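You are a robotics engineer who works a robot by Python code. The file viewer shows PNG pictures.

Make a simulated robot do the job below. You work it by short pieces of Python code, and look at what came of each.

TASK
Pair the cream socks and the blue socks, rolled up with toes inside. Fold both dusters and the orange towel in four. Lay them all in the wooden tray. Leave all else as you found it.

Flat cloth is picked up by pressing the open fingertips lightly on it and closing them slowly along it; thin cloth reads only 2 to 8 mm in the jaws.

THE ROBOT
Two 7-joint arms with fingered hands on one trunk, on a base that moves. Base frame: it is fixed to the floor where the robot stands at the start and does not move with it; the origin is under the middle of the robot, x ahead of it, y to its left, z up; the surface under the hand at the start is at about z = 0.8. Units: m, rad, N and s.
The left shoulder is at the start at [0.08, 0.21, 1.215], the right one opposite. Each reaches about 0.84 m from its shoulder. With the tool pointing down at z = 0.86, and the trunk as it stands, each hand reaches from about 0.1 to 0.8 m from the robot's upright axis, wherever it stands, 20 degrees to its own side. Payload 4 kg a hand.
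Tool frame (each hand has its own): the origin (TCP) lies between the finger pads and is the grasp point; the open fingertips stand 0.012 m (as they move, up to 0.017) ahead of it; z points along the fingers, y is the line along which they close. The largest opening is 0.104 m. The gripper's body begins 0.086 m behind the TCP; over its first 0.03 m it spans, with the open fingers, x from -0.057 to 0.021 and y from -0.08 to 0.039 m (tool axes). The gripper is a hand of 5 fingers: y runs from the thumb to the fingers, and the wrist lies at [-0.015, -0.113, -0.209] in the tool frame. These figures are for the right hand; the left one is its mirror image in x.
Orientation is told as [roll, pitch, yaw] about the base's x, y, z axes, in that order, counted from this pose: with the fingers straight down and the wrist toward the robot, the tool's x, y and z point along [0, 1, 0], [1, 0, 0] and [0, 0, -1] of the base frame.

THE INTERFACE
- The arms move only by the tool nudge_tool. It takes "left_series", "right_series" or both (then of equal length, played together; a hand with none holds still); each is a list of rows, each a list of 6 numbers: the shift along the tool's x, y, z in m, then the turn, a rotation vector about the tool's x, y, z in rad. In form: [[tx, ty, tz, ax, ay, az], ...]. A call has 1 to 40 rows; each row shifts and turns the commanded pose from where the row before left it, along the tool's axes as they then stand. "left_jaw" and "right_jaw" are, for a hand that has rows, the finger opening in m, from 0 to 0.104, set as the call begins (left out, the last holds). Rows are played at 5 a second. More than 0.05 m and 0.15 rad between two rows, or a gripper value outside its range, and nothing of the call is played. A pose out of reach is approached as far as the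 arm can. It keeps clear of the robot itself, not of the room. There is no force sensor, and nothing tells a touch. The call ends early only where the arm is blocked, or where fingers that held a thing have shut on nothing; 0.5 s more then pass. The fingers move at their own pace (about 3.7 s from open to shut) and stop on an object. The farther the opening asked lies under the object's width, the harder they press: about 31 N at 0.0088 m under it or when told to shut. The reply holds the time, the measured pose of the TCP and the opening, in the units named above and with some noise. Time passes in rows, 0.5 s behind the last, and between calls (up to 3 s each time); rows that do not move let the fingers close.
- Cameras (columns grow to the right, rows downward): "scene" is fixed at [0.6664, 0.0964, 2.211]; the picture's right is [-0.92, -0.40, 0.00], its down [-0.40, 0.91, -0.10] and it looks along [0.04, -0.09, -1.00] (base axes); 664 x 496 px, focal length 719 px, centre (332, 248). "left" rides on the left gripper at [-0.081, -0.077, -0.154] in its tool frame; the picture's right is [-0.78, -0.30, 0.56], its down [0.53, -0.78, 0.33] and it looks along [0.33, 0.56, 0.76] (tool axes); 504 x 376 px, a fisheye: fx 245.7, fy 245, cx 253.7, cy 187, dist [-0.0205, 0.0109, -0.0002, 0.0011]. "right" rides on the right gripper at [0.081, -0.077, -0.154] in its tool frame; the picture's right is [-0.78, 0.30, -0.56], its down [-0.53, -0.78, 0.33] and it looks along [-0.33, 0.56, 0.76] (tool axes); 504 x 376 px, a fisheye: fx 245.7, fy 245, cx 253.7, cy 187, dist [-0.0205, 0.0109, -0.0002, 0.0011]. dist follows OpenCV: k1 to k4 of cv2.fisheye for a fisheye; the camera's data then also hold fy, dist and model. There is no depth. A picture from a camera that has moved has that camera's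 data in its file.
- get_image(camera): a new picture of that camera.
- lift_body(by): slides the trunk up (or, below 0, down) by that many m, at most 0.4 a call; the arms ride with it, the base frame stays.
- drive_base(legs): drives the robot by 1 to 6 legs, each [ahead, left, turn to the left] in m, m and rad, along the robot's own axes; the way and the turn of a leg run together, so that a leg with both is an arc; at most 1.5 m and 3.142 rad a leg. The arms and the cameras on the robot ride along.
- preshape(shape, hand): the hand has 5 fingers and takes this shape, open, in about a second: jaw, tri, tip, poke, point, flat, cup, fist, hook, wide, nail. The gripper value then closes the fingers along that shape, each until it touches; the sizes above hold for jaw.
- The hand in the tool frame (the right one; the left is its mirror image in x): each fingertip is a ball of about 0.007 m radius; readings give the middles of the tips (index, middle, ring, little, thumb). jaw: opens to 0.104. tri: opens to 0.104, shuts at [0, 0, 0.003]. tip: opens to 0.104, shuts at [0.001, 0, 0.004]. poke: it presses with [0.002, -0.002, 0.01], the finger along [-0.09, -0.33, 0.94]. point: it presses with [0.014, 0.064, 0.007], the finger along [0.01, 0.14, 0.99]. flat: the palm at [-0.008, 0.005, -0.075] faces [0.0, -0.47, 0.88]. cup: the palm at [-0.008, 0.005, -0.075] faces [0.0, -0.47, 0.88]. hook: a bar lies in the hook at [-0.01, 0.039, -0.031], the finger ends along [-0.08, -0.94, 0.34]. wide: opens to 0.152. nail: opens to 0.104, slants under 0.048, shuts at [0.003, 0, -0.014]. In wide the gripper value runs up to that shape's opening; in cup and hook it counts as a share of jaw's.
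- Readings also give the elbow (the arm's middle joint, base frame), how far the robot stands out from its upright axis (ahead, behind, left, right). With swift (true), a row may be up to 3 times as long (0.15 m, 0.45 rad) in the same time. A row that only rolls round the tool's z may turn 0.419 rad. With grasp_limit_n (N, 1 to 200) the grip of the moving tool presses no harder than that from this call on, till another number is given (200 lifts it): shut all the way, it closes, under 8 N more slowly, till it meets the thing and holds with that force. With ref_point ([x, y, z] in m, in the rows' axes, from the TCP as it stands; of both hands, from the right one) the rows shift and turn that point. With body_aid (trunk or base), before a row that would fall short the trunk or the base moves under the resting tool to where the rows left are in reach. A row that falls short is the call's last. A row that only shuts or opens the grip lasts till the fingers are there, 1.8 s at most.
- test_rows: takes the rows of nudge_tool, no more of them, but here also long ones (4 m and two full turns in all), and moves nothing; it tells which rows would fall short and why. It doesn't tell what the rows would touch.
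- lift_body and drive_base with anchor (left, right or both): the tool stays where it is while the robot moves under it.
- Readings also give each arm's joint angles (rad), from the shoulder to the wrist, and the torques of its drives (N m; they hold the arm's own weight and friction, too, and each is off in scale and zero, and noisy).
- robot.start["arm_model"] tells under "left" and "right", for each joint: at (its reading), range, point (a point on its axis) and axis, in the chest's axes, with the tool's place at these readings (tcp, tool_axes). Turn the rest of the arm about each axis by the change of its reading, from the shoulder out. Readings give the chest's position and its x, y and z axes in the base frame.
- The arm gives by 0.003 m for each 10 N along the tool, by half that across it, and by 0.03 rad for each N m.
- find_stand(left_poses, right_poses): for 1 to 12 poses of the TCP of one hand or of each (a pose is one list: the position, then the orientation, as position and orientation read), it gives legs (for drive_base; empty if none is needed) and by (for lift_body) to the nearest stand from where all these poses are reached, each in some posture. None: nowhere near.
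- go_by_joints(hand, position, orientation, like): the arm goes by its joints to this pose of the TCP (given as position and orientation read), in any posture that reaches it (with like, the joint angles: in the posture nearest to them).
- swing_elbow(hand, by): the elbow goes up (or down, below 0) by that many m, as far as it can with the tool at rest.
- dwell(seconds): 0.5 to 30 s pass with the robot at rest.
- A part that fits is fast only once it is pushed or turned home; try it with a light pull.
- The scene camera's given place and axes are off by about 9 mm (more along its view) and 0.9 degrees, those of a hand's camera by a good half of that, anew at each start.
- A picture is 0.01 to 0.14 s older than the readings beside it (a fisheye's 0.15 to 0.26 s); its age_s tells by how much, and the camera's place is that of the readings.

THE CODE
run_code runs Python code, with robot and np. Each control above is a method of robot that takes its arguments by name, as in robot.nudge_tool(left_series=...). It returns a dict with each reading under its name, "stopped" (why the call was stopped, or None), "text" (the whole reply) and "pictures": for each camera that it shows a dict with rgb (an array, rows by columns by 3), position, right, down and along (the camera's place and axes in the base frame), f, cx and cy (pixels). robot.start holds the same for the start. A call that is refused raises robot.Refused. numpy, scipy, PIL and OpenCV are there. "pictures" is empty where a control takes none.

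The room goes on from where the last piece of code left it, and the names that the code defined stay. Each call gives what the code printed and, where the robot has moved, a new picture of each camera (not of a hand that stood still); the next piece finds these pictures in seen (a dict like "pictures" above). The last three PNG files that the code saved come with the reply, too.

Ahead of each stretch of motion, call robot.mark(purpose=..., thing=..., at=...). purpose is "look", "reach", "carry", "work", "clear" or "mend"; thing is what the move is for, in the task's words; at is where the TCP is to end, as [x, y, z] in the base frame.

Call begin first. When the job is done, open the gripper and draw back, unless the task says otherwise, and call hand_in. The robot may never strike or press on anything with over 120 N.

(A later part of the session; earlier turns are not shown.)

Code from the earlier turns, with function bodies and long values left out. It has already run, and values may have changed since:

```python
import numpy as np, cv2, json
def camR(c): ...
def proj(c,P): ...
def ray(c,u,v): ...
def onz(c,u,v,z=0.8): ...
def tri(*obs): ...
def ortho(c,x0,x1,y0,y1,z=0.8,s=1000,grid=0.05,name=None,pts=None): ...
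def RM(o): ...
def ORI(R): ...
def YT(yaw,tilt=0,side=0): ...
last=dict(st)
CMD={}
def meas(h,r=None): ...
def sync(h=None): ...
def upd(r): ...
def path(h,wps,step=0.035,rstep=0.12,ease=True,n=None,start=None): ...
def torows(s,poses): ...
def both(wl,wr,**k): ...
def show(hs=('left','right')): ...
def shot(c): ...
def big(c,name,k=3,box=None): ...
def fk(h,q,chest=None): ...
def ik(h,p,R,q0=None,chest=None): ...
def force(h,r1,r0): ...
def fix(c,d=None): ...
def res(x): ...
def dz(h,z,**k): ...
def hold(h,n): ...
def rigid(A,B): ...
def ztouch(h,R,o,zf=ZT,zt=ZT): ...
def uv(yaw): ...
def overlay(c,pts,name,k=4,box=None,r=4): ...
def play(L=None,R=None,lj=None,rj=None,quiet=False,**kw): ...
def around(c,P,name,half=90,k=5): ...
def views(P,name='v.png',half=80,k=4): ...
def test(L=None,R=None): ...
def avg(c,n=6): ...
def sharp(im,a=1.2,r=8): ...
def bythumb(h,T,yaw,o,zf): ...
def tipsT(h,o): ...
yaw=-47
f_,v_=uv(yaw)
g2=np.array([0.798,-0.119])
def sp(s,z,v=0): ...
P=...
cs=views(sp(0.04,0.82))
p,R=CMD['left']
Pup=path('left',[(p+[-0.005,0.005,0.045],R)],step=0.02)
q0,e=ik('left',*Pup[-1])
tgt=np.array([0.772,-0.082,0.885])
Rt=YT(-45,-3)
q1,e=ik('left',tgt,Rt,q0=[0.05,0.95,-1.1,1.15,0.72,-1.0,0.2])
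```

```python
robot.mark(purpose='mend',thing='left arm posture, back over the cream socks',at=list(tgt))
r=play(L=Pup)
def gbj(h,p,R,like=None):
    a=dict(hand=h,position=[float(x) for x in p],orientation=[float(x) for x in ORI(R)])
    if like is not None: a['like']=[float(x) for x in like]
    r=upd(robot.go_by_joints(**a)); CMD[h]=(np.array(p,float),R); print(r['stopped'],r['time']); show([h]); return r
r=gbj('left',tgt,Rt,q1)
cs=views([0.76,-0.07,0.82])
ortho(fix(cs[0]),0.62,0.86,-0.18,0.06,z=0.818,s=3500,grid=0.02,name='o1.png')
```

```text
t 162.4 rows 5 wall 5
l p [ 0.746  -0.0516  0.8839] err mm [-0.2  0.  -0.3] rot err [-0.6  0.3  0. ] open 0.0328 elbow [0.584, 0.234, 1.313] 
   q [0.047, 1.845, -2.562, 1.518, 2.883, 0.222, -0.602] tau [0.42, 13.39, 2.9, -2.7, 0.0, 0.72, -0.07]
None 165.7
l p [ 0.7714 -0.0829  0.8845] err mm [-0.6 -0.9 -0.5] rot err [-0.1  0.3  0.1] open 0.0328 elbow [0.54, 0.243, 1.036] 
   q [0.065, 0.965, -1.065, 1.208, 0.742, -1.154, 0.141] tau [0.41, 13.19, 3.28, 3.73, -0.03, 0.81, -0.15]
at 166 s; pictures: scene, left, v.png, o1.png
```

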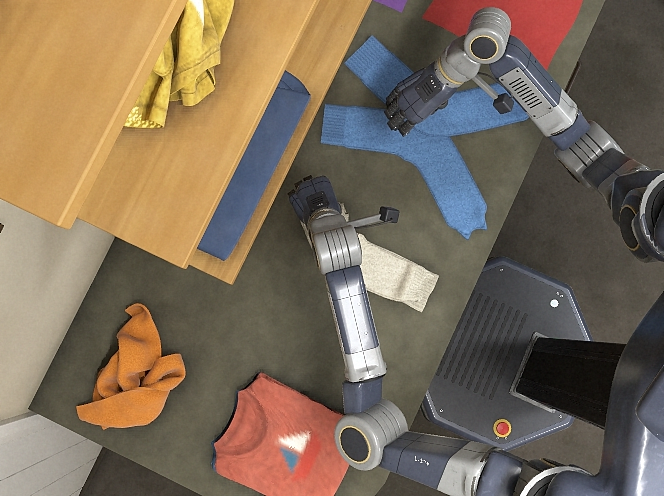

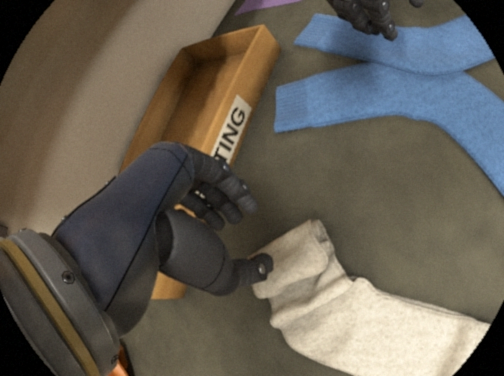

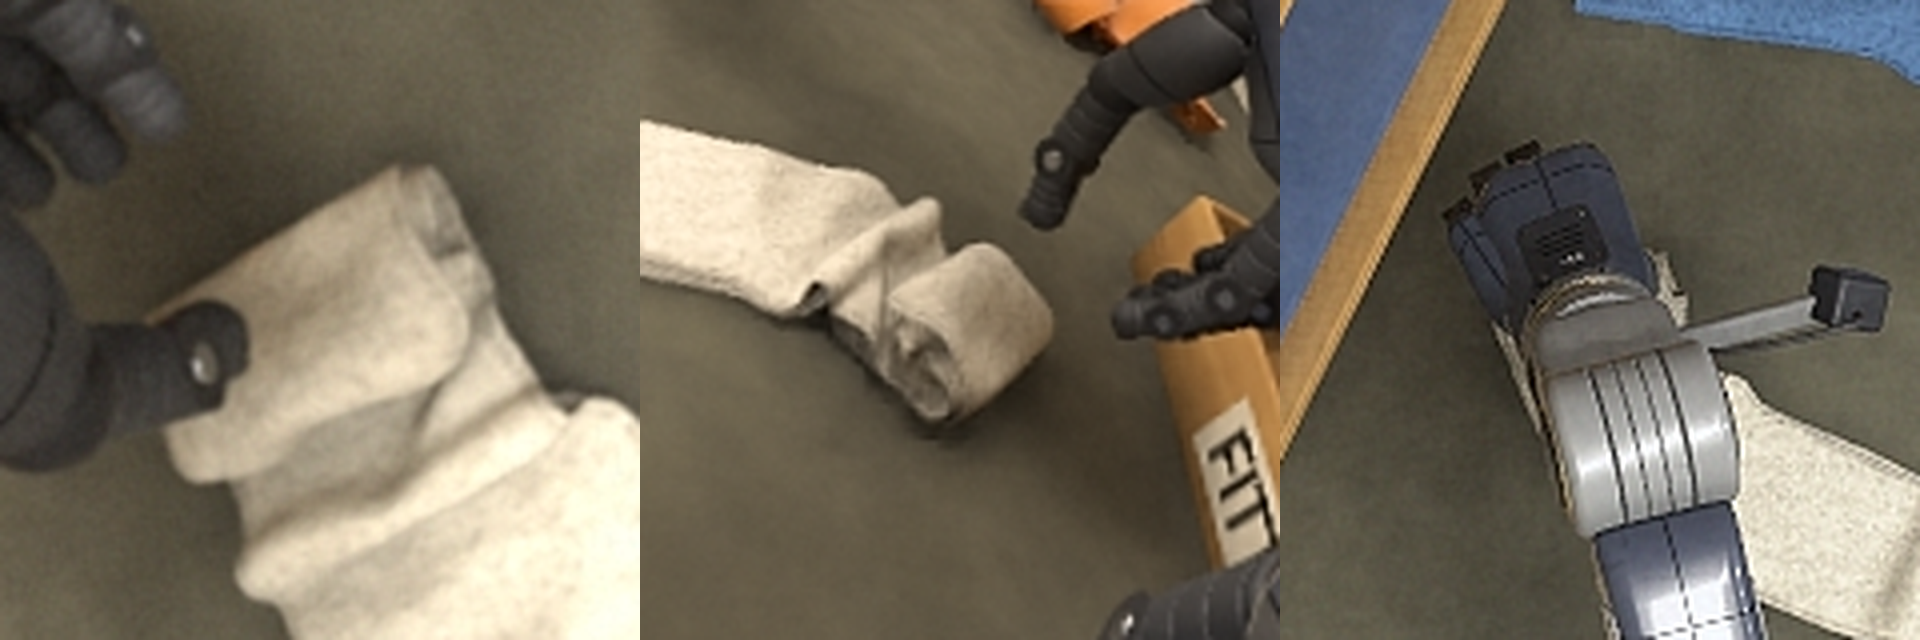

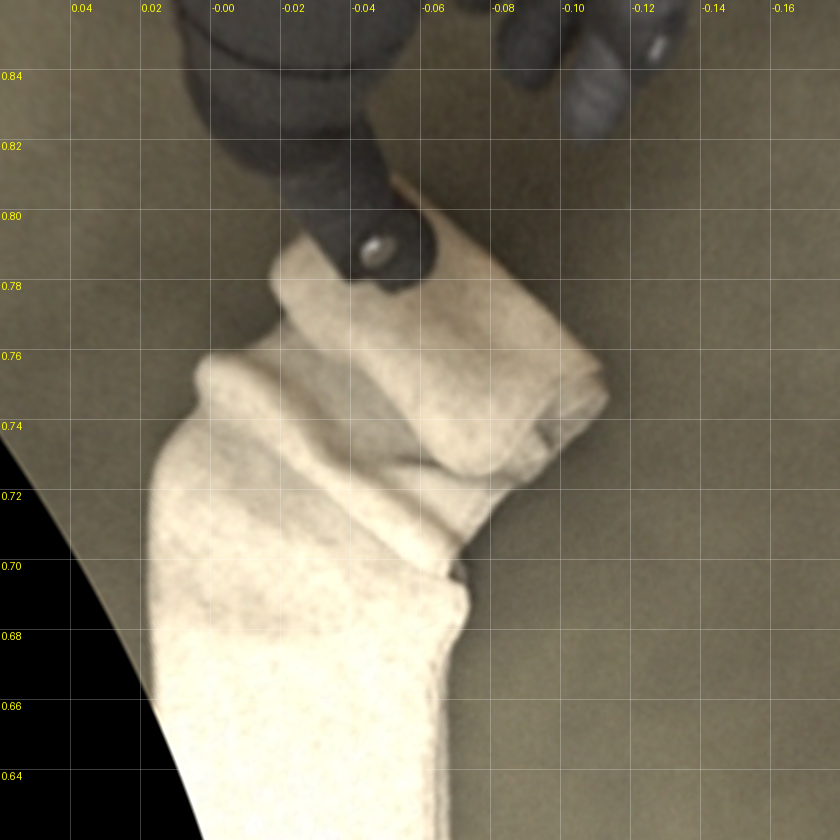

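```python
def track(h,P):
    q=np.array(last[h+'_joint angles']); out=[]
    for p,R in P: q,e=ik(h,p,R,q); out.append(q)
    return np.array(out)
E=np.array([0.783,-0.082]); yaw=-47; f_,v_=uv(yaw)
g=E-0.012*f_-0.005*v_; Rg=YT(yaw,-4)
P1=path('left',[([*g,0.86],Rg),([*g,0.8175],Rg,0.012)],step=0.02)
g2=g-0.009*f_
P2=path('left',[([*g2,0.8175],Rg)],n=6,ease=False,start=P1[-1])
P3=path('left',[(sp(-0.004,0.826),Rg),(sp(-0.028,0.834,0.002),YT(yaw,0)),(sp(-0.02,0.850,0.004),YT(-45,12)),(sp(0.004,0.851,0.006),YT(-42,24)),(sp(0.024,0.834,0.007),YT(-38,34))],step=0.012,rstep=0.1,start=P2[-1])
print(track('left',P1+P2+P3)[-6:,5].round(2)); test(L=P1+P2+P3)
robot.mark(purpose='work',thing='cream socks: roll up',at=sp(0.024,0.834))
r=play(L=P1,lj=0.034,quiet=True)
r=play(L=P2,lj=0,grasp_limit_n=8); print(r['left_fingertips'])
cs=views([*g2,0.82],'v0.png')
r=play(L=P3); print(r['left_fingertips'])
cs=views([*g2,0.82])
```

```text
[-0.76 -0.67 -0.58 -0.48 -0.38 -0.33]
['every row is in reach']
t 169.0 rows 6 wall 19
l p [ 0.765  -0.0718  0.8192] err mm [-0.  -1.7  1.7] rot err [0.  0.  0.1] open 0.0007 elbow [0.519, 0.246, 1.012] 
   q [0.084, 0.855, -1.093, 1.131, 0.71, -1.028, 0.04] tau [0.46, 10.8, 2.31, 3.3, 0.04, 0.24, -0.22]
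[[-0.006, 0.0064, 0.0047], [0.0106, 0.005, 0.0052], [0.0276, 0.0029, 0.0005], [0.0438, 0.0019, -0.012], [0.0008, -0.0146, 0.0037]]
t 172.2 rows 12 wall 37
l p [ 0.754  -0.0485  0.8347] err mm [ 0.2 -0.8  0.7] rot err [ 0.2  0.1 -0.2] open 0.0 elbow [0.353, 0.271, 0.925] 
   q [0.625, 0.283, -1.246, 1.484, 0.421, -0.342, -0.164] tau [0.35, 5.7, 1.78, 5.84, 0.13, 0.97, -0.11]
[[-0.0056, 0.0037, 0.0035], [0.0106, 0.0033, 0.0059], [0.0278, -0.0003, 0.0009], [0.0424, 0.0024, -0.0129], [-0.0001, -0.0136, 0.004]]
at 172 s; pictures: scene, left, v0.png, v.png
```

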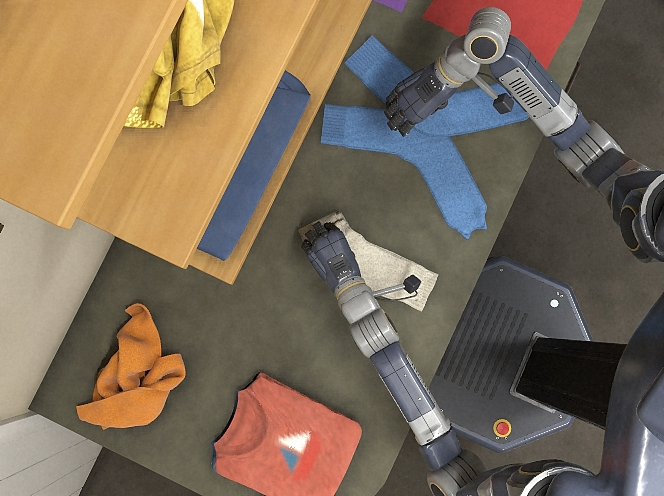

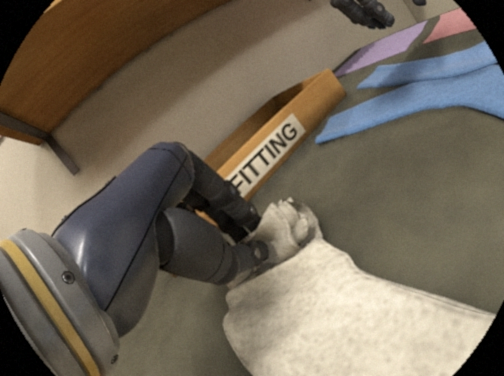

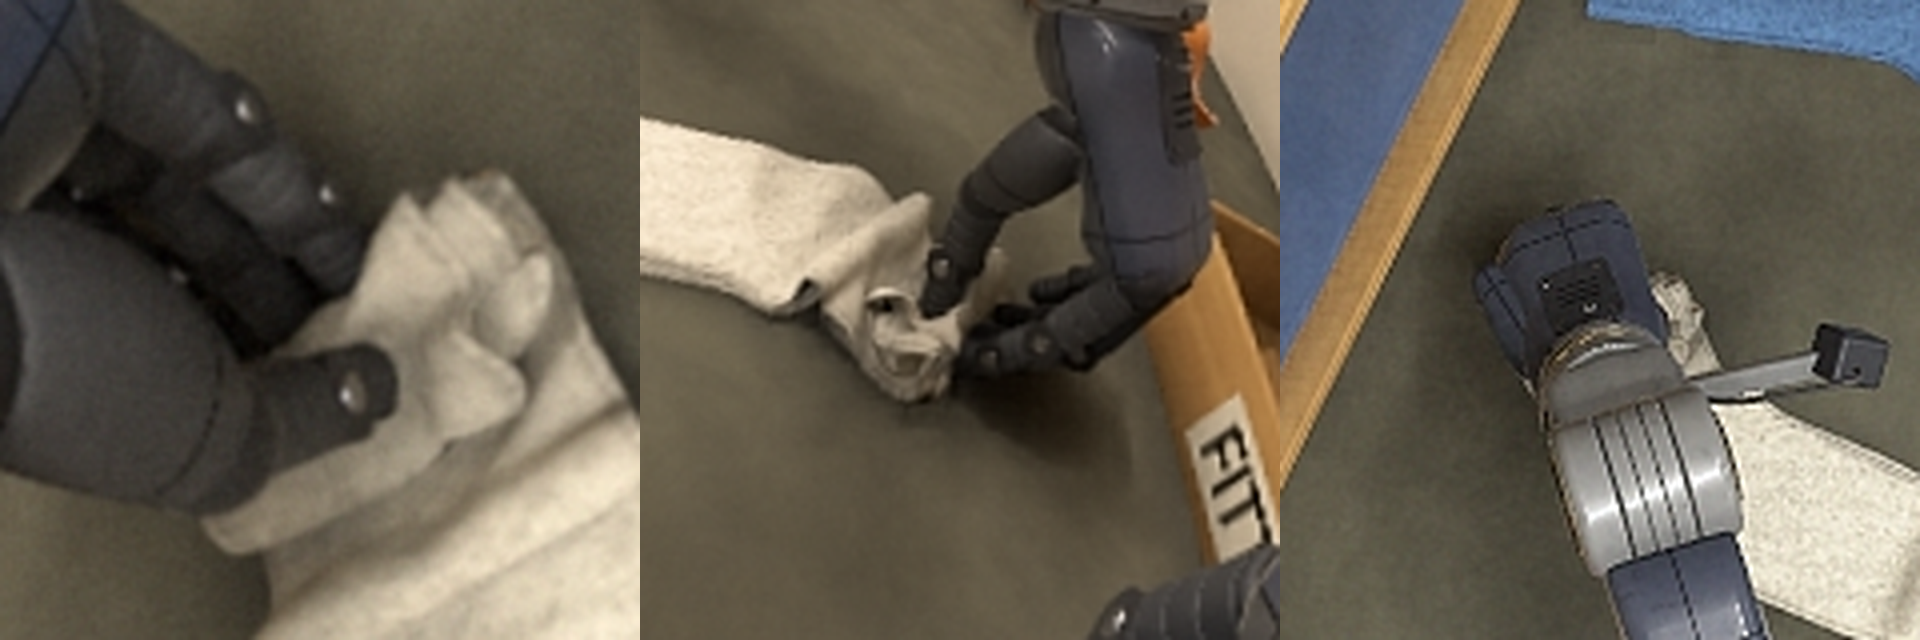

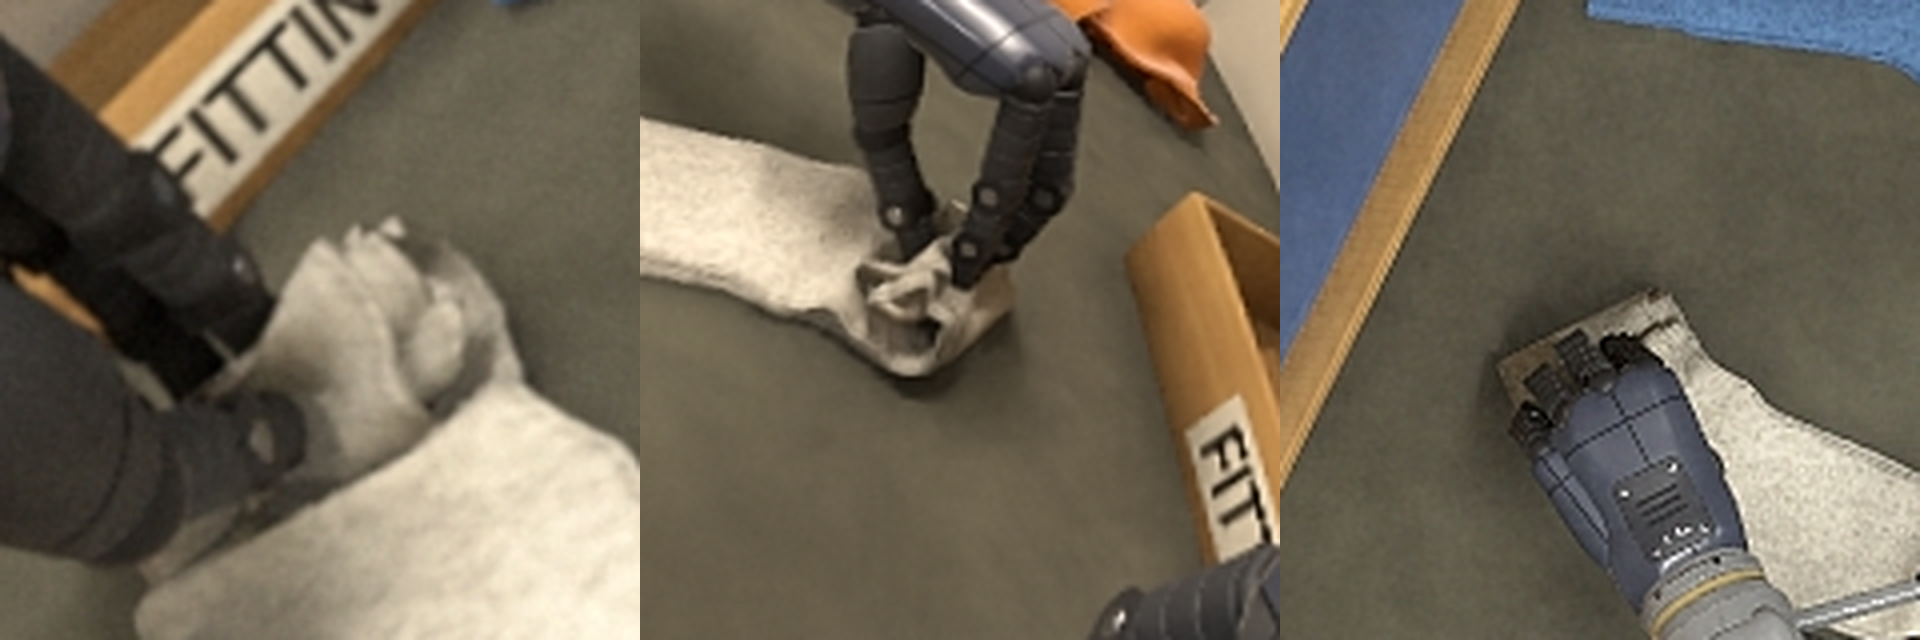

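```python
c=avg('right',4); sharp(around(c,[0.755,-0.06,0.82],None,36,13),0.8,15).save('r.png')
c=avg('left',4); sharp(around(c,[0.75,-0.06,0.82],None,70,7),0.8,15).save('l.png')
```

```text
at 172 s; pictures: r.png, l.png
```

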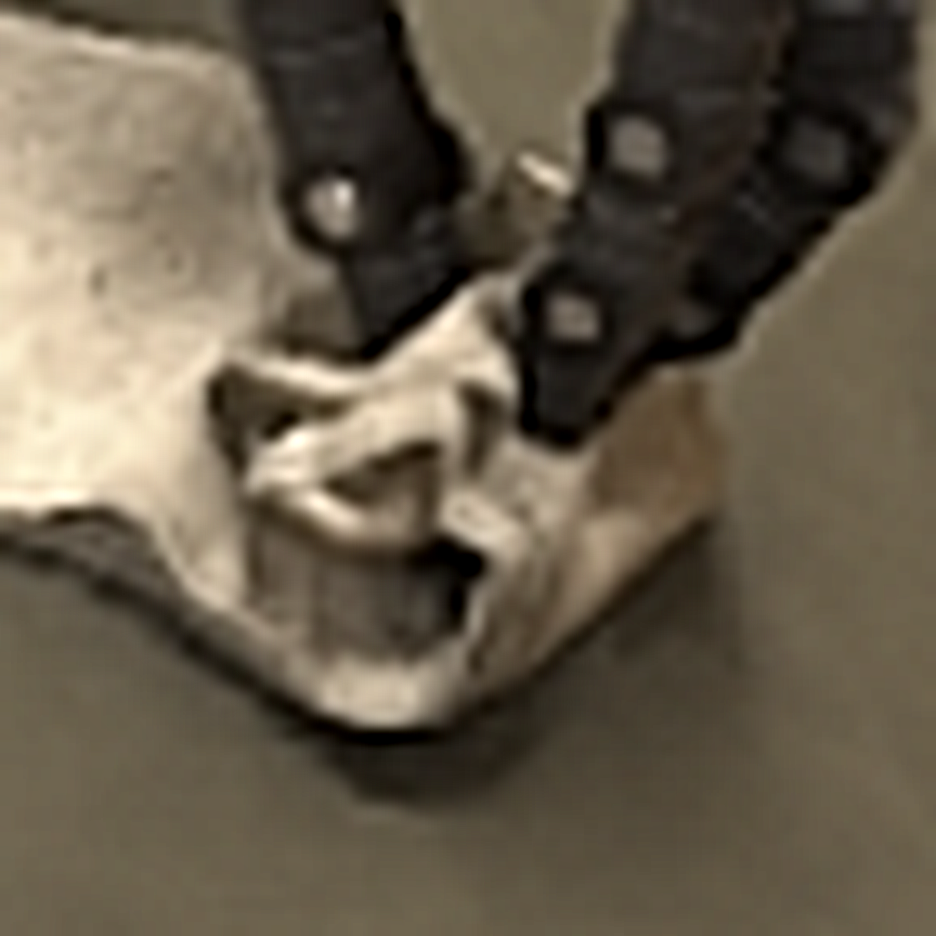

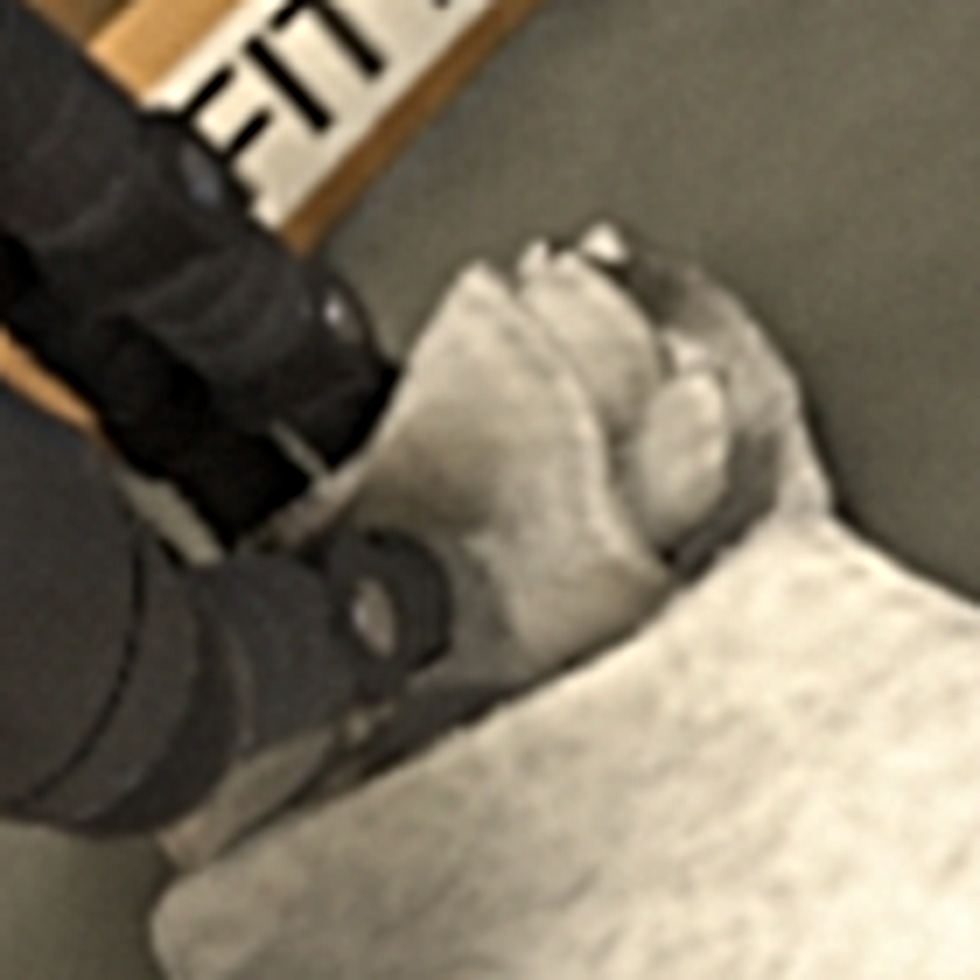

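```python
P=path('left',[(sp(0.036,0.838,0.007),YT(-35,37)),(sp(0.050,0.834,0.006),YT(-30,40))],step=0.007)
print(track('left',P)[:,5].round(2))
r=play(L=P); print(r['left_fingertips'])
cs=views(sp(0.04,0.82),'v0.png')
```

```text
[-0.32 -0.31 -0.28 -0.25 -0.24 -0.23]
t 174.4 rows 6 wall 27
l p [ 0.7352 -0.03    0.8338] err mm [-0.1 -0.6 -0.2] rot err [ 0.1  0.2 -0.1] open 0.0 elbow [0.267, 0.196, 0.917] 
   q [0.934, -0.086, -1.278, 1.55, 0.675, -0.253, -0.782] tau [0.28, 1.36, -0.45, 6.18, 0.33, 0.89, -0.19]
[[-0.0056, 0.0037, 0.0035], [0.0106, 0.0033, 0.0059], [0.0278, -0.0003, 0.0009], [0.0424, 0.0024, -0.0129], [-0.0001, -0.0136, 0.004]]
at 175 s; pictures: scene, left, v0.png
```

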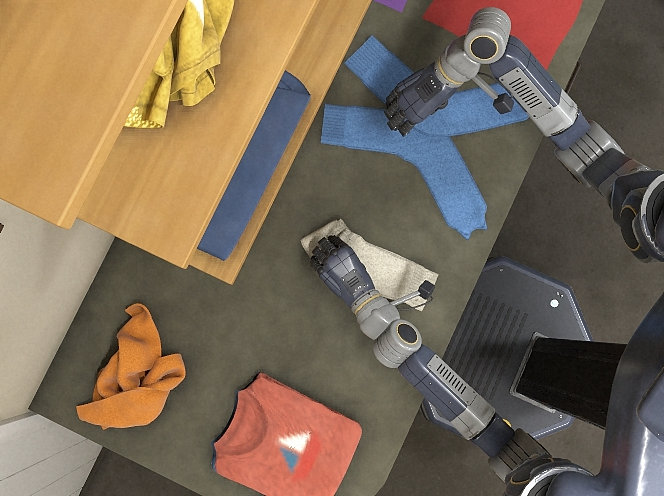

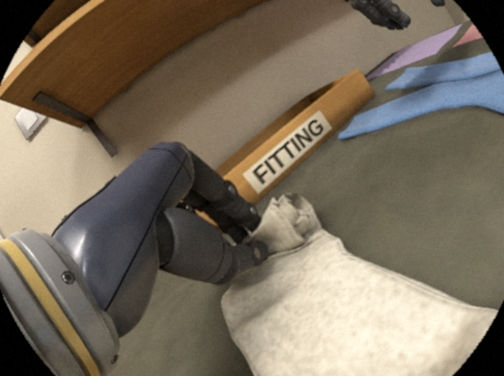

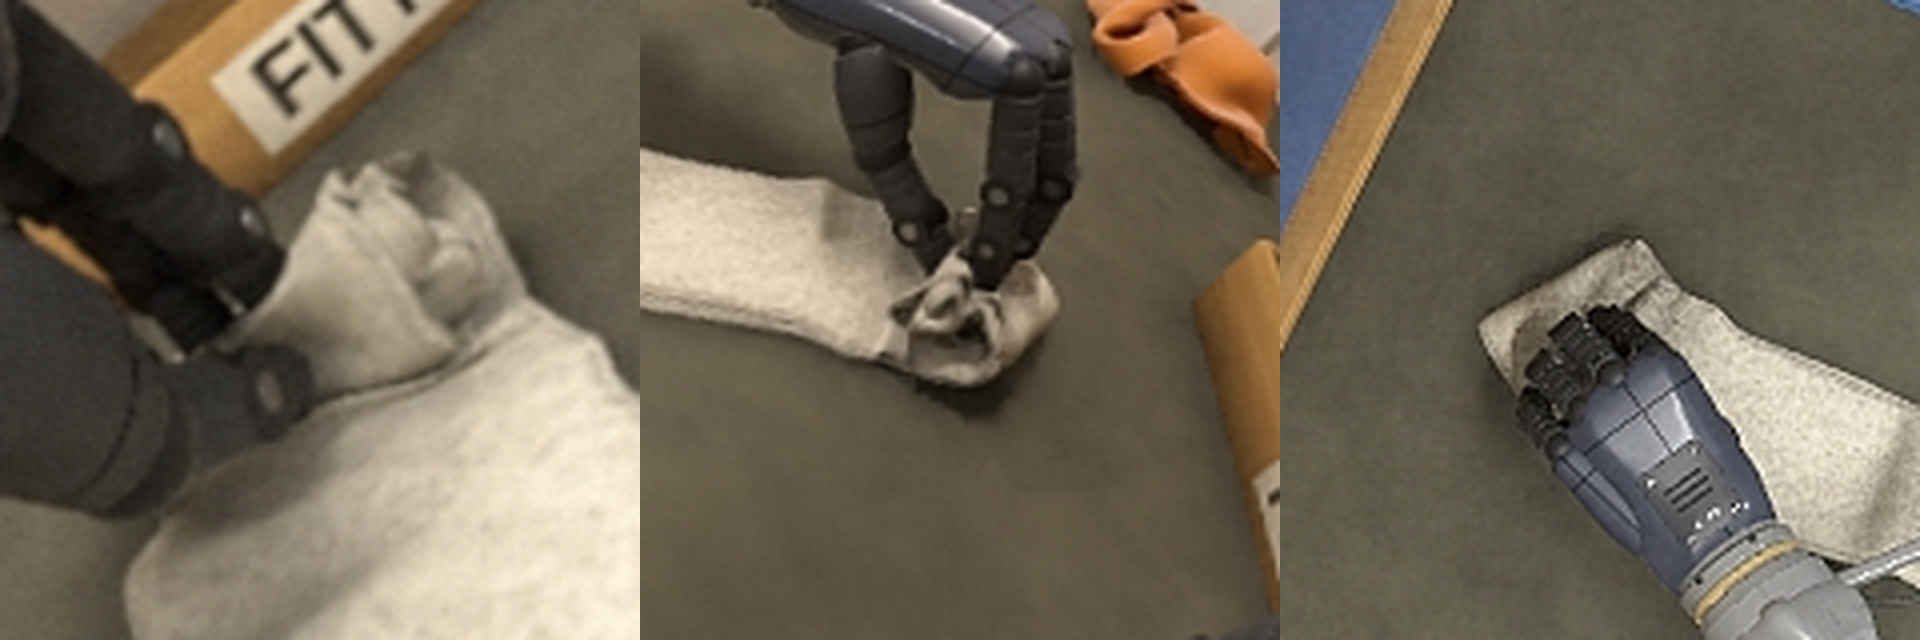

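```python
P=path('left',[(sp(0.058,0.836,0.006),YT(-33,26)),(sp(0.070,0.836,0.006),YT(-36,8))],n=5,ease=False)
P2=path('left',[(sp(0.088,0.835,0.004),YT(-36,2)),(sp(0.104,0.838,0.002),YT(-36,0)),(sp(0.102,0.868,0.0),YT(-34,0),0.015)],step=0.008,start=P[-1])
test(L=P+P2)
r=play(L=P,lj=0.028,quiet=True,grasp_limit_n=200)
cs=views(sp(0.05,0.82),'v0.png')
r=play(L=P2,lj=0.028)
cs=views(sp(0.05,0.82))
ortho(fix(cs[0]),0.60,0.84,-0.16,0.08,z=0.82,s=3500,grid=0.02,name='o1.png')
```

```text
['every row is in reach']
t 178.9 rows 9 wall 22
l p [0.6956 0.0052 0.8687] err mm [0.1 0.7 0.7] rot err [0.2 0.  0.1] open 0.0256 elbow [0.329, 0.019, 0.985] 
   q [1.82, -0.709, -1.803, 1.728, -0.276, -1.363, -0.754] tau [0.86, -8.02, -3.68, 3.8, 0.59, 0.51, -0.16]
at 179 s; pictures: scene, left, v0.png, v.png, o1.png
```

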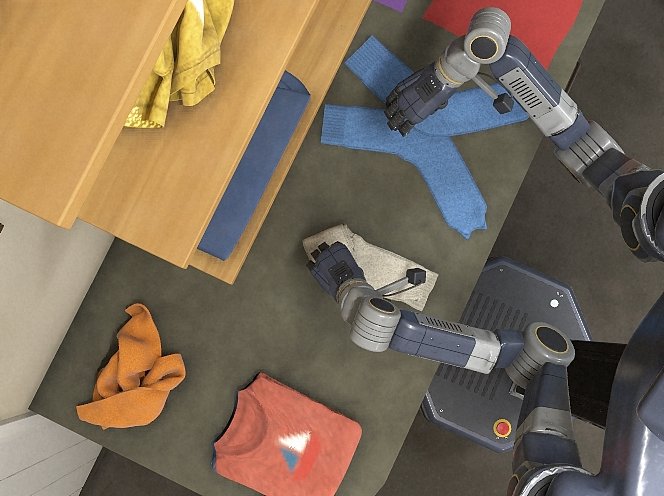

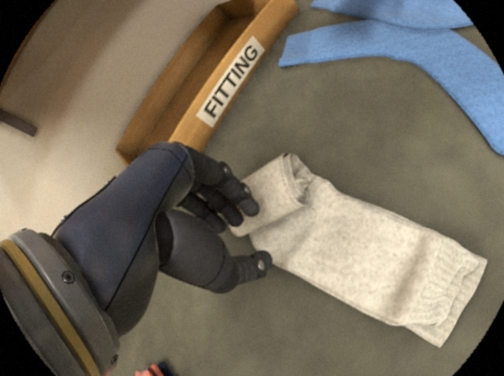

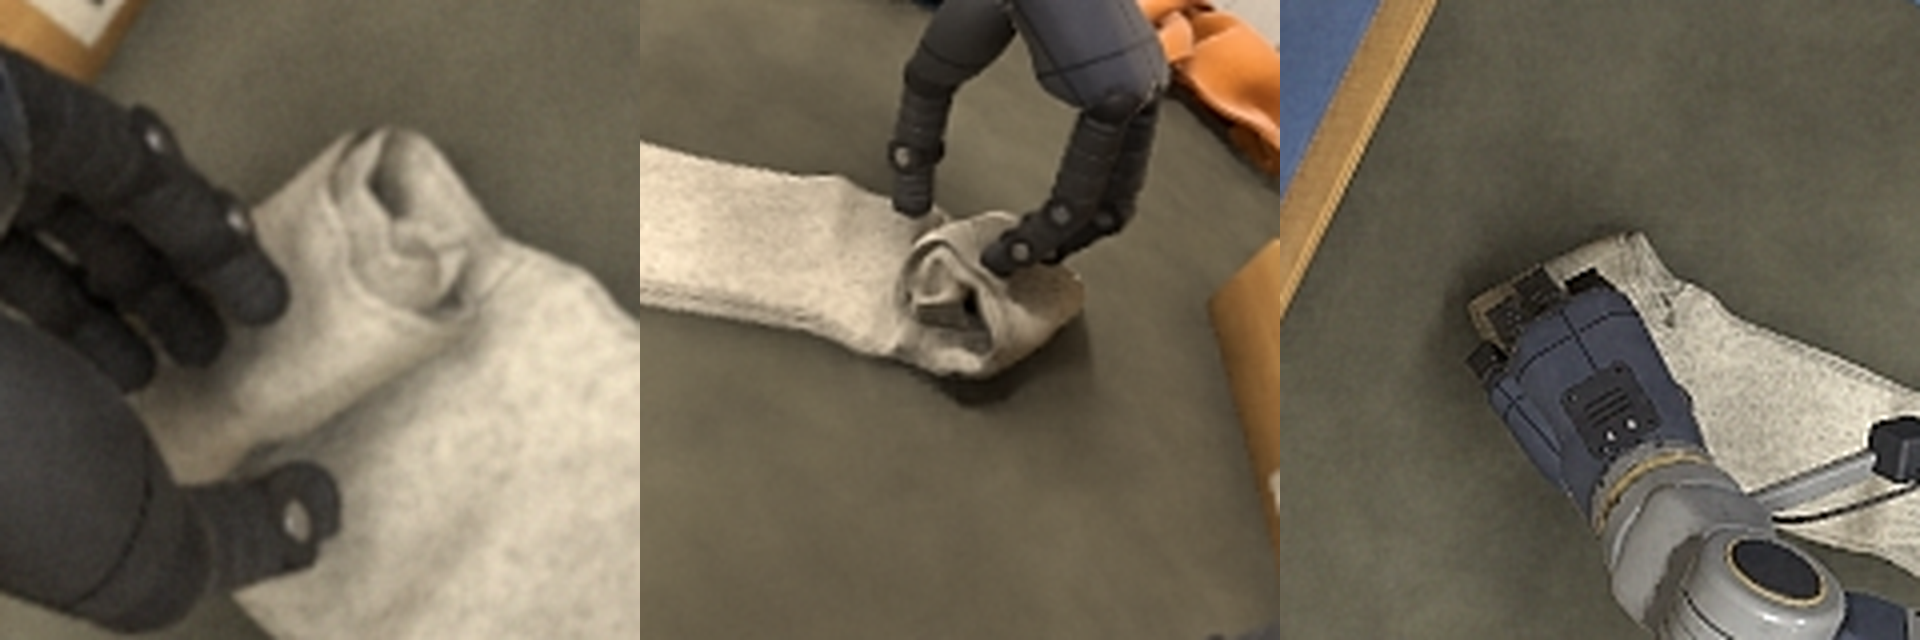

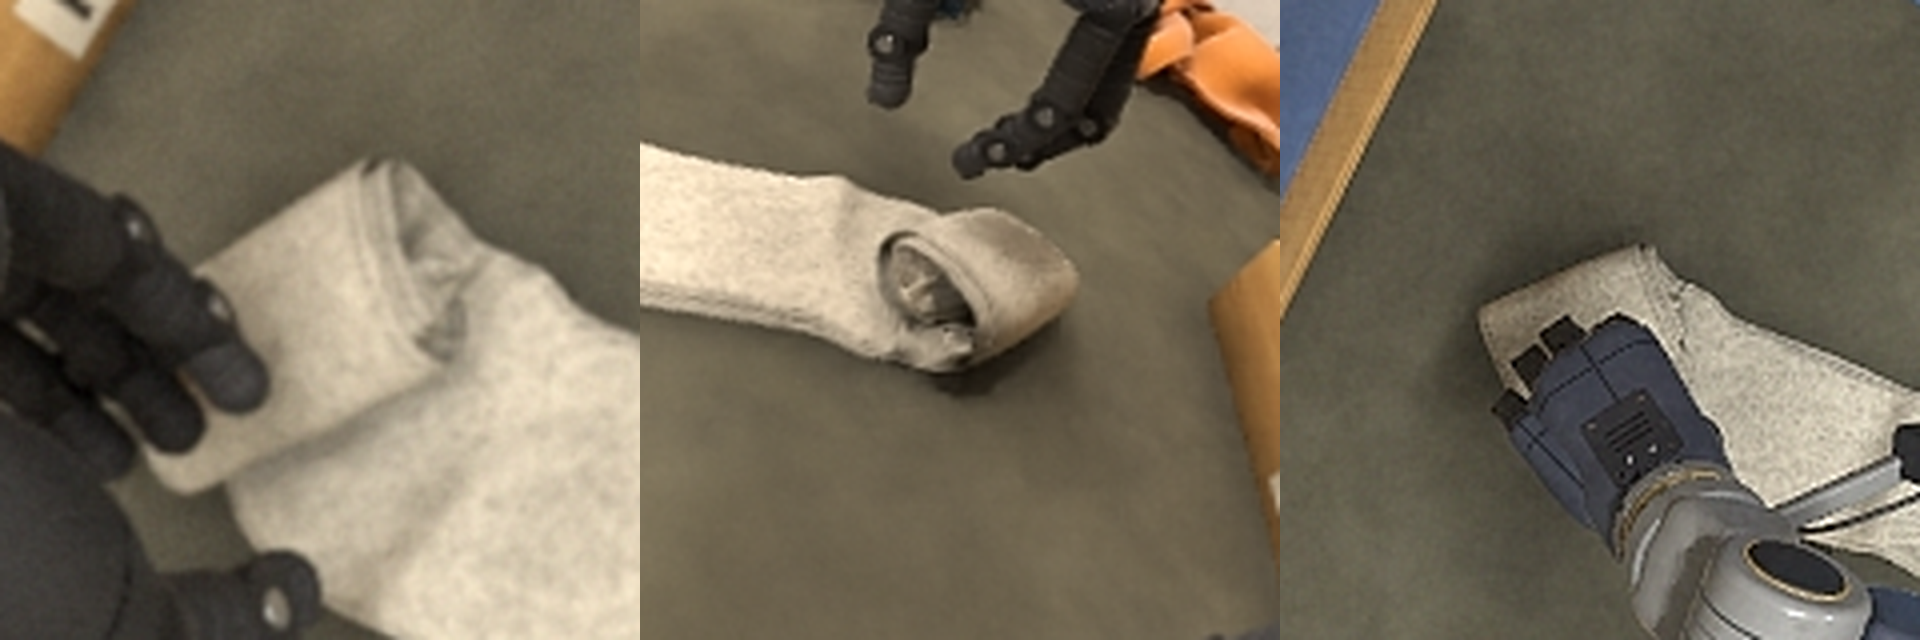

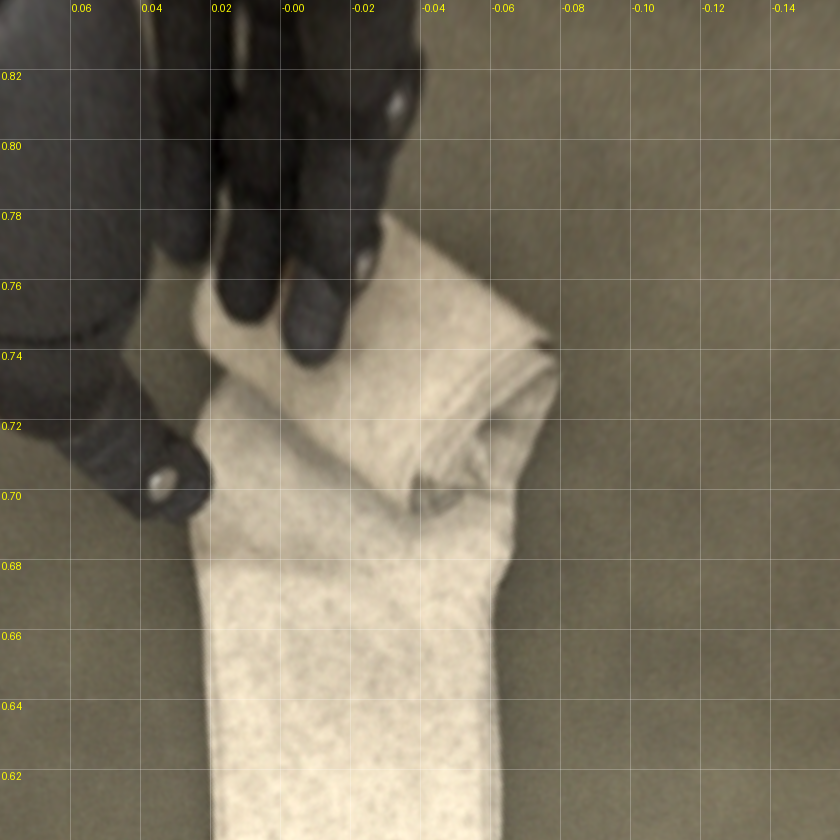

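```python
E=np.array([0.765,-0.046]); yaw=-34; f_,v_=uv(yaw)
g=E-0.009*f_+0.004*v_; Rg=YT(yaw,-3)
a,b=both([([0.66,0.12,0.915],YT(-42)),([0.62,0.27,0.93],YT(-58))],[([0.72,-0.19,0.905],YT(15)),([*(g+0.002*f_),0.868],Rg)],step=0.04)
test(a,b)
robot.mark(purpose='reach',thing='cream sock roll',at=[*g,0.82])
r=play(a,b,lj=0.04,rj=0.032)
P1=path('right',[([*g,0.8215],Rg)],step=0.012)
g2=g-0.008*f_
P2=path('right',[([*g2,0.8215],Rg)],n=5,ease=False,start=P1[-1])
e_=np.array([0.672,-0.012]); d_=(g2-e_); X=np.linalg.norm(d_); d_/=X
def sp(s,z,v=0): return [*(g2-s*d_+v*np.array([-d_[1],d_[0]])),z]
P3=path('right',[(sp(0.003,0.84),YT(-32,3)),(sp(0.022,0.862),YT(-24,14)),(sp(0.052,0.862),YT(-12,28)),(sp(X,0.840),YT(-2,40))],step=0.013,rstep=0.1,start=P2[-1])
print(X,track('right',P1+P2+P3)[-6:].round(2)); test(R=P1+P2+P3)
```

```text
['left hand would fall short: row 4, 5, 6, 7, 8, 9, 10, 11, 12, 13, 14, 15, 16 (row 4: joint 1 at its end (1 is at the shoulder); short by 0.013 m and 0.017 rad; another posture of the arm reaches the last pose; with body_aid the robot looks for a place from which the rows are in reach)']
TEXT ['left hand out of reach, approached as far as the arm can: row 4 (row 4: joint 1 at its end (1 is at the shoulder); short by 0.013 m and 0.017 rad)']
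t 180.9 rows 16 wall 1
l p [0.6816 0.0487 0.8913] err mm [  61.6 -221.3  -38.7] rot err [ 0.1 -0.1 21. ] open 0.036 elbow [0.35, -0.032, 1.044] 
   q [1.855, -0.96, -1.564, 1.855, -0.386, -1.459, -1.157] tau [0.31, -8.05, -4.3, 2.88, 0.76, 0.32, -0.11]
r p [ 0.6988 -0.2519  0.9054] err mm [ -62.6 -213.1   37.4] rot err [ 0.3 -3.1 71.9] open 0.0306 elbow [0.371, -0.317, 0.944] 
   q [0.887, 0.49, -0.67, 1.751, 0.775, -1.613, -0.623] tau [0.57, 8.19, 1.22, 5.5, 0.53, 0.52, -0.11]
0.08386117993217158 [[ 0.18  0.32 -1.2   1.65 -0.73 -1.44  1.29]
 [ 0.28  0.22 -1.27  1.68 -0.87 -1.32  1.27]
 [ 0.37  0.03 -1.24  1.69 -1.07 -1.12  1.23]
 [ 0.33 -0.14 -1.09  1.68 -1.27 -0.89  1.27]
 [ 0.28 -0.22 -0.98  1.66 -1.43 -0.77  1.35]
 [ 0.26 -0.25 -0.94  1.65 -1.5  -0.72  1.41]]
['every row is in reach']
at 181 s; pictures: scene, right, left
```

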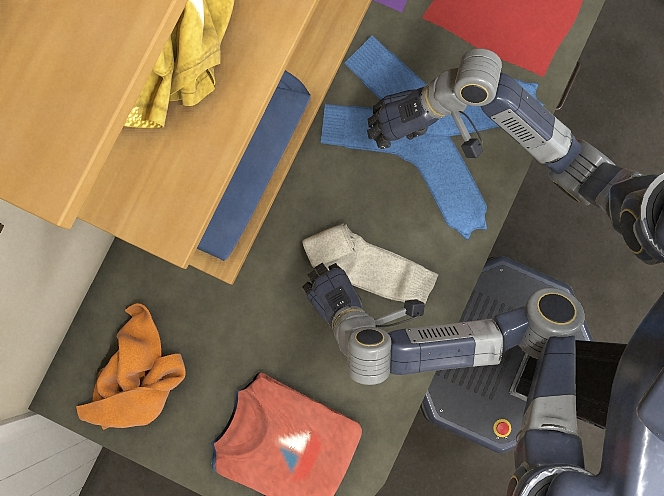

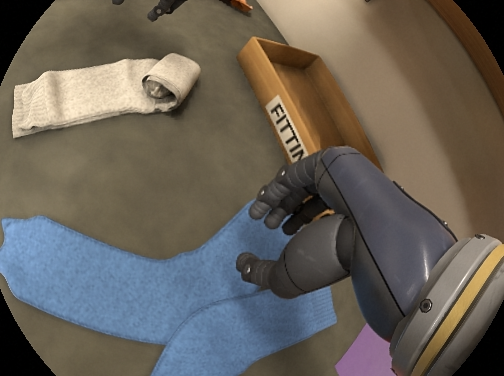

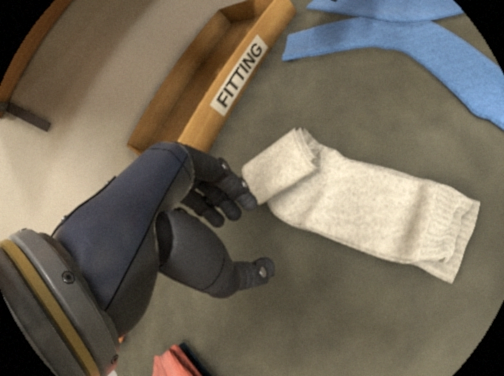

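```python
sync()
_play=play
def reach_ok(L=None,R=None):
    a={}
    for h,P in (('left',L),('right',R)):
        if P: a[h+'_series']=torows(CMD[h],P[:40])
    t=robot.test_rows(**a)['text']
    return ('every row is in reach' in t),[l for l in t.split('\n') if 'short' in l]
def play(L=None,R=None,force_=False,**k):
    ok,msg=reach_ok(L,R)
    if not ok and not force_: raise RuntimeError(str(msg))
    r=_play(L,R,**k)
    if r['stopped'] or 'out of reach' in r['text']:
        for h,P in (('left',L),('right',R)):
            if P: sync(h)
        raise RuntimeError('ended early: '+str(r['stopped']))
    return r
def jpath(h,q1,n=9):
    q0=np.array(last[h+'_joint angles'])
    for t in np.linspace(0,1,n):
        a,Ra,pts,_=fk(h,q0+(q1-q0)*t); print(round(t,2),a.round(3),np.degrees(ORI(Ra)).round(),'wrist',pts[5].round(2),'elbow',pts[3].round(2))
tgt=np.array([0.62,0.27,0.94]); Rt=YT(-58)
q1,e=ik('left',tgt,Rt,q0=[1.15,0.55,-0.8,1.88,1.06,-1.85,-0.9]); print(q1.round(2),e); jpath('left',q1)
```

```text
[ 1.16  0.55 -0.78  1.86  1.1  -1.87 -0.88] 3.923604308564464e-07
0.0 [0.68  0.048 0.893] [  0.  -0. -37.] wrist [0.6  0.13 1.1 ] elbow [ 0.35 -0.03  1.04]
0.12 [0.64  0.055 0.843] [ -4.   3. -40.] wrist [0.58 0.14 1.06] elbow [ 0.32 -0.    1.  ]
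0.25 [0.607 0.079 0.809] [ -7.   5. -42.] wrist [0.56 0.17 1.02] elbow [0.3  0.04 0.97]
0.38 [0.584 0.114 0.79 ] [ -9.   6. -43.] wrist [0.55 0.21 1.01] elbow [0.28 0.09 0.94]
0.5 [0.574 0.156 0.789] [ -9.   7. -45.] wrist [0.55 0.25 1.  ] elbow [0.28 0.14 0.92]
0.62 [0.576 0.197 0.804] [ -9.   6. -46.] wrist [0.55 0.29 1.02] elbow [0.28 0.2  0.92]
0.75 [0.587 0.232 0.836] [ -7.   4. -49.] wrist [0.55 0.33 1.05] elbow [0.29 0.25 0.92]
0.88 [0.604 0.258 0.882] [ -4.   2. -53.] wrist [0.56 0.36 1.09] elbow [0.32 0.3  0.93]
1.0 [0.62 0.27 0.94] [  0.   0. -58.] wrist [0.57 0.37 1.15] elbow [0.35 0.35 0.95]
at 181 s; pictures: none, as the robot has not moved
```

```python
robot.mark(purpose='mend',thing='left arm posture',at=[0.62,0.27,0.93])
r=upd(robot.swing_elbow(hand='left',by=-0.14)); print(r['stopped']); show()
sync('left')
a,b=both([([0.62,0.27,0.93],YT(-58))],[([0.73,-0.15,0.90],YT(5)),([*(g+0.002*f_),0.868],Rg)],step=0.04)
print(reach_ok(a,b))
```

```text
None
l p [0.6812 0.0481 0.8911] err mm [-0.4 -0.6 -0.2] rot err [ 0.2  0.1 -0.1] open 0.036 elbow [0.349, -0.026, 1.035] 
   q [1.855, -0.93, -1.59, 1.855, -0.37, -1.473, -1.124] tau [0.78, -8.1, -3.95, 3.1, 0.94, 0.32, -0.1]
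r p [ 0.6987 -0.2523  0.9054] err mm [-0.1 -0.4  0. ] rot err [ 0.1 -0.1  0.1] open 0.032 elbow [0.371, -0.317, 0.943] 
   q [0.888, 0.492, -0.668, 1.751, 0.778, -1.616, -0.625] tau [-0.52, 9.09, 1.43, 5.39, 0.48, 0.68, -0.08]
(False, ['left hand would fall short: row 1, 2, 3, 4, 5, 6, 7, 8, 9, 10, 11, 12, 13 (row 1: joint 1 at its end (1 is at the shoulder); short by 0.007 m and 0.017 rad; another posture of the arm reaches the last pose; with body_aid the robot looks for a place from which the rows are in reach)'])
at 181 s; pictures: scene
```

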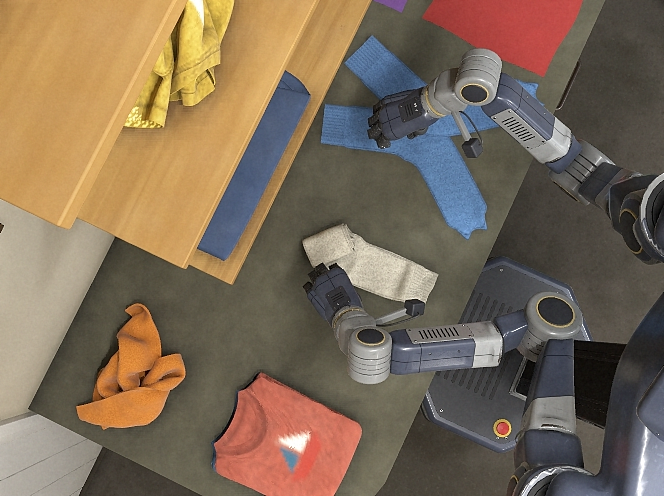

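```python
p,R=CMD['left']
for w in ([0.66,0.03,0.97],[0.63,0.03,0.97],[0.6,0.05,0.97]):
    Pup=path('left',[(w,R)],step=0.04); print(w,reach_ok(L=Pup),track('left',Pup)[-1].round(2))
for tz in (0.98,1.03):
    tgt=np.array([0.60,0.27,tz]); Rt=YT(-50,10)
    q1,e=ik('left',tgt,Rt,q0=[1.15,0.55,-1.0,2.1,0.9,-1.8,-0.7]); print(q1.round(2),e)
    q0=track('left',path('left',[([0.63,0.03,0.97],R)]))[-1]
    print([fk('left',q0+(q1-q0)*t)[0].round(2).tolist() for t in np.linspace(0,1,7)])
```

```text
[0.66, 0.03, 0.97] (True, []) [ 1.82 -1.1  -1.74  1.98 -0.6  -1.61 -1.09]
[0.63, 0.03, 0.97] (True, []) [ 1.73 -1.07 -1.72  2.08 -0.59 -1.64 -1.08]
[0.6, 0.05, 0.97] (True, []) [ 1.68 -1.03 -1.68  2.21 -0.55 -1.71 -1.12]
[ 1.34  0.51 -0.76  2.01  1.26 -1.84 -0.76] 3.1936933889282115e-06
[[0.63, 0.03, 0.97], [0.6, 0.04, 0.91], [0.58, 0.08, 0.86], [0.57, 0.13, 0.85], [0.58, 0.19, 0.86], [0.59, 0.24, 0.91], [0.6, 0.27, 0.98]]
[ 1.27  0.68 -0.68  2.02  1.39 -1.87 -0.59] 3.931871041070148e-06
[[0.63, 0.03, 0.97], [0.6, 0.04, 0.9], [0.58, 0.09, 0.86], [0.57, 0.15, 0.85], [0.58, 0.21, 0.88], [0.59, 0.25, 0.94], [0.6, 0.27, 1.03]]
at 181 s; pictures: scene
```

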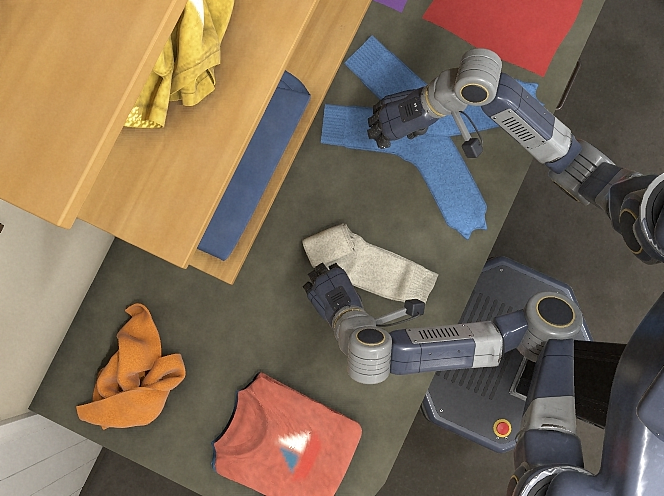

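```python
r=play(L=path('left',[([0.61,0.05,0.97],R)],step=0.04),quiet=True)
tgt=np.array([0.60,0.27,0.96]); Rt=YT(-52,4)
q1,e=ik('left',tgt,Rt,q0=[1.15,0.55,-1.0,2.1,0.9,-1.8,-0.7]); print(q1.round(2))
r=gbj('left',tgt,Rt,q1)
robot.mark(purpose='reach',thing='cream sock roll',at=[*g,0.82])
r=play(R=path('right',[([0.73,-0.15,0.90],YT(5)),([*(g+0.002*f_),0.868],Rg)],step=0.04),rj=0.032)
cs=views([0.745,-0.03,0.82])
ortho(fix(cs[1]),0.60,0.84,-0.16,0.08,z=0.82,s=3500,grid=0.02,name='o1.png',pts=[g+0.023*f_,g-0.023*f_])
```

```text
[ 1.31  0.53 -0.82  1.98  1.17 -1.86 -0.78]
None 187.4
l p [0.6002 0.2702 0.9595] err mm [ 0.2  0.2 -0.5] rot err [-0.  -0.2  0.1] open 0.036 elbow [0.285, 0.408, 0.989] 
   q [1.559, 0.744, -1.19, 2.0, 1.356, -1.606, -0.693] tau [0.3, 6.4, 2.71, 3.16, 0.59, 0.71, -0.1]
t 191.0 rows 13 wall 3
r p [ 0.7622 -0.0386  0.8667] err mm [ 0.8  0.2 -1.3] rot err [-0.3 -0.4  0.1] open 0.032 elbow [0.482, -0.207, 0.975] 
   q [-0.091, 0.696, -0.723, 1.346, -0.145, -1.735, 1.278] tau [-0.08, 11.96, 1.35, 5.03, -0.83, 0.32, -0.02]
at 191 s; pictures: scene, right, left, v.png, o1.png
```

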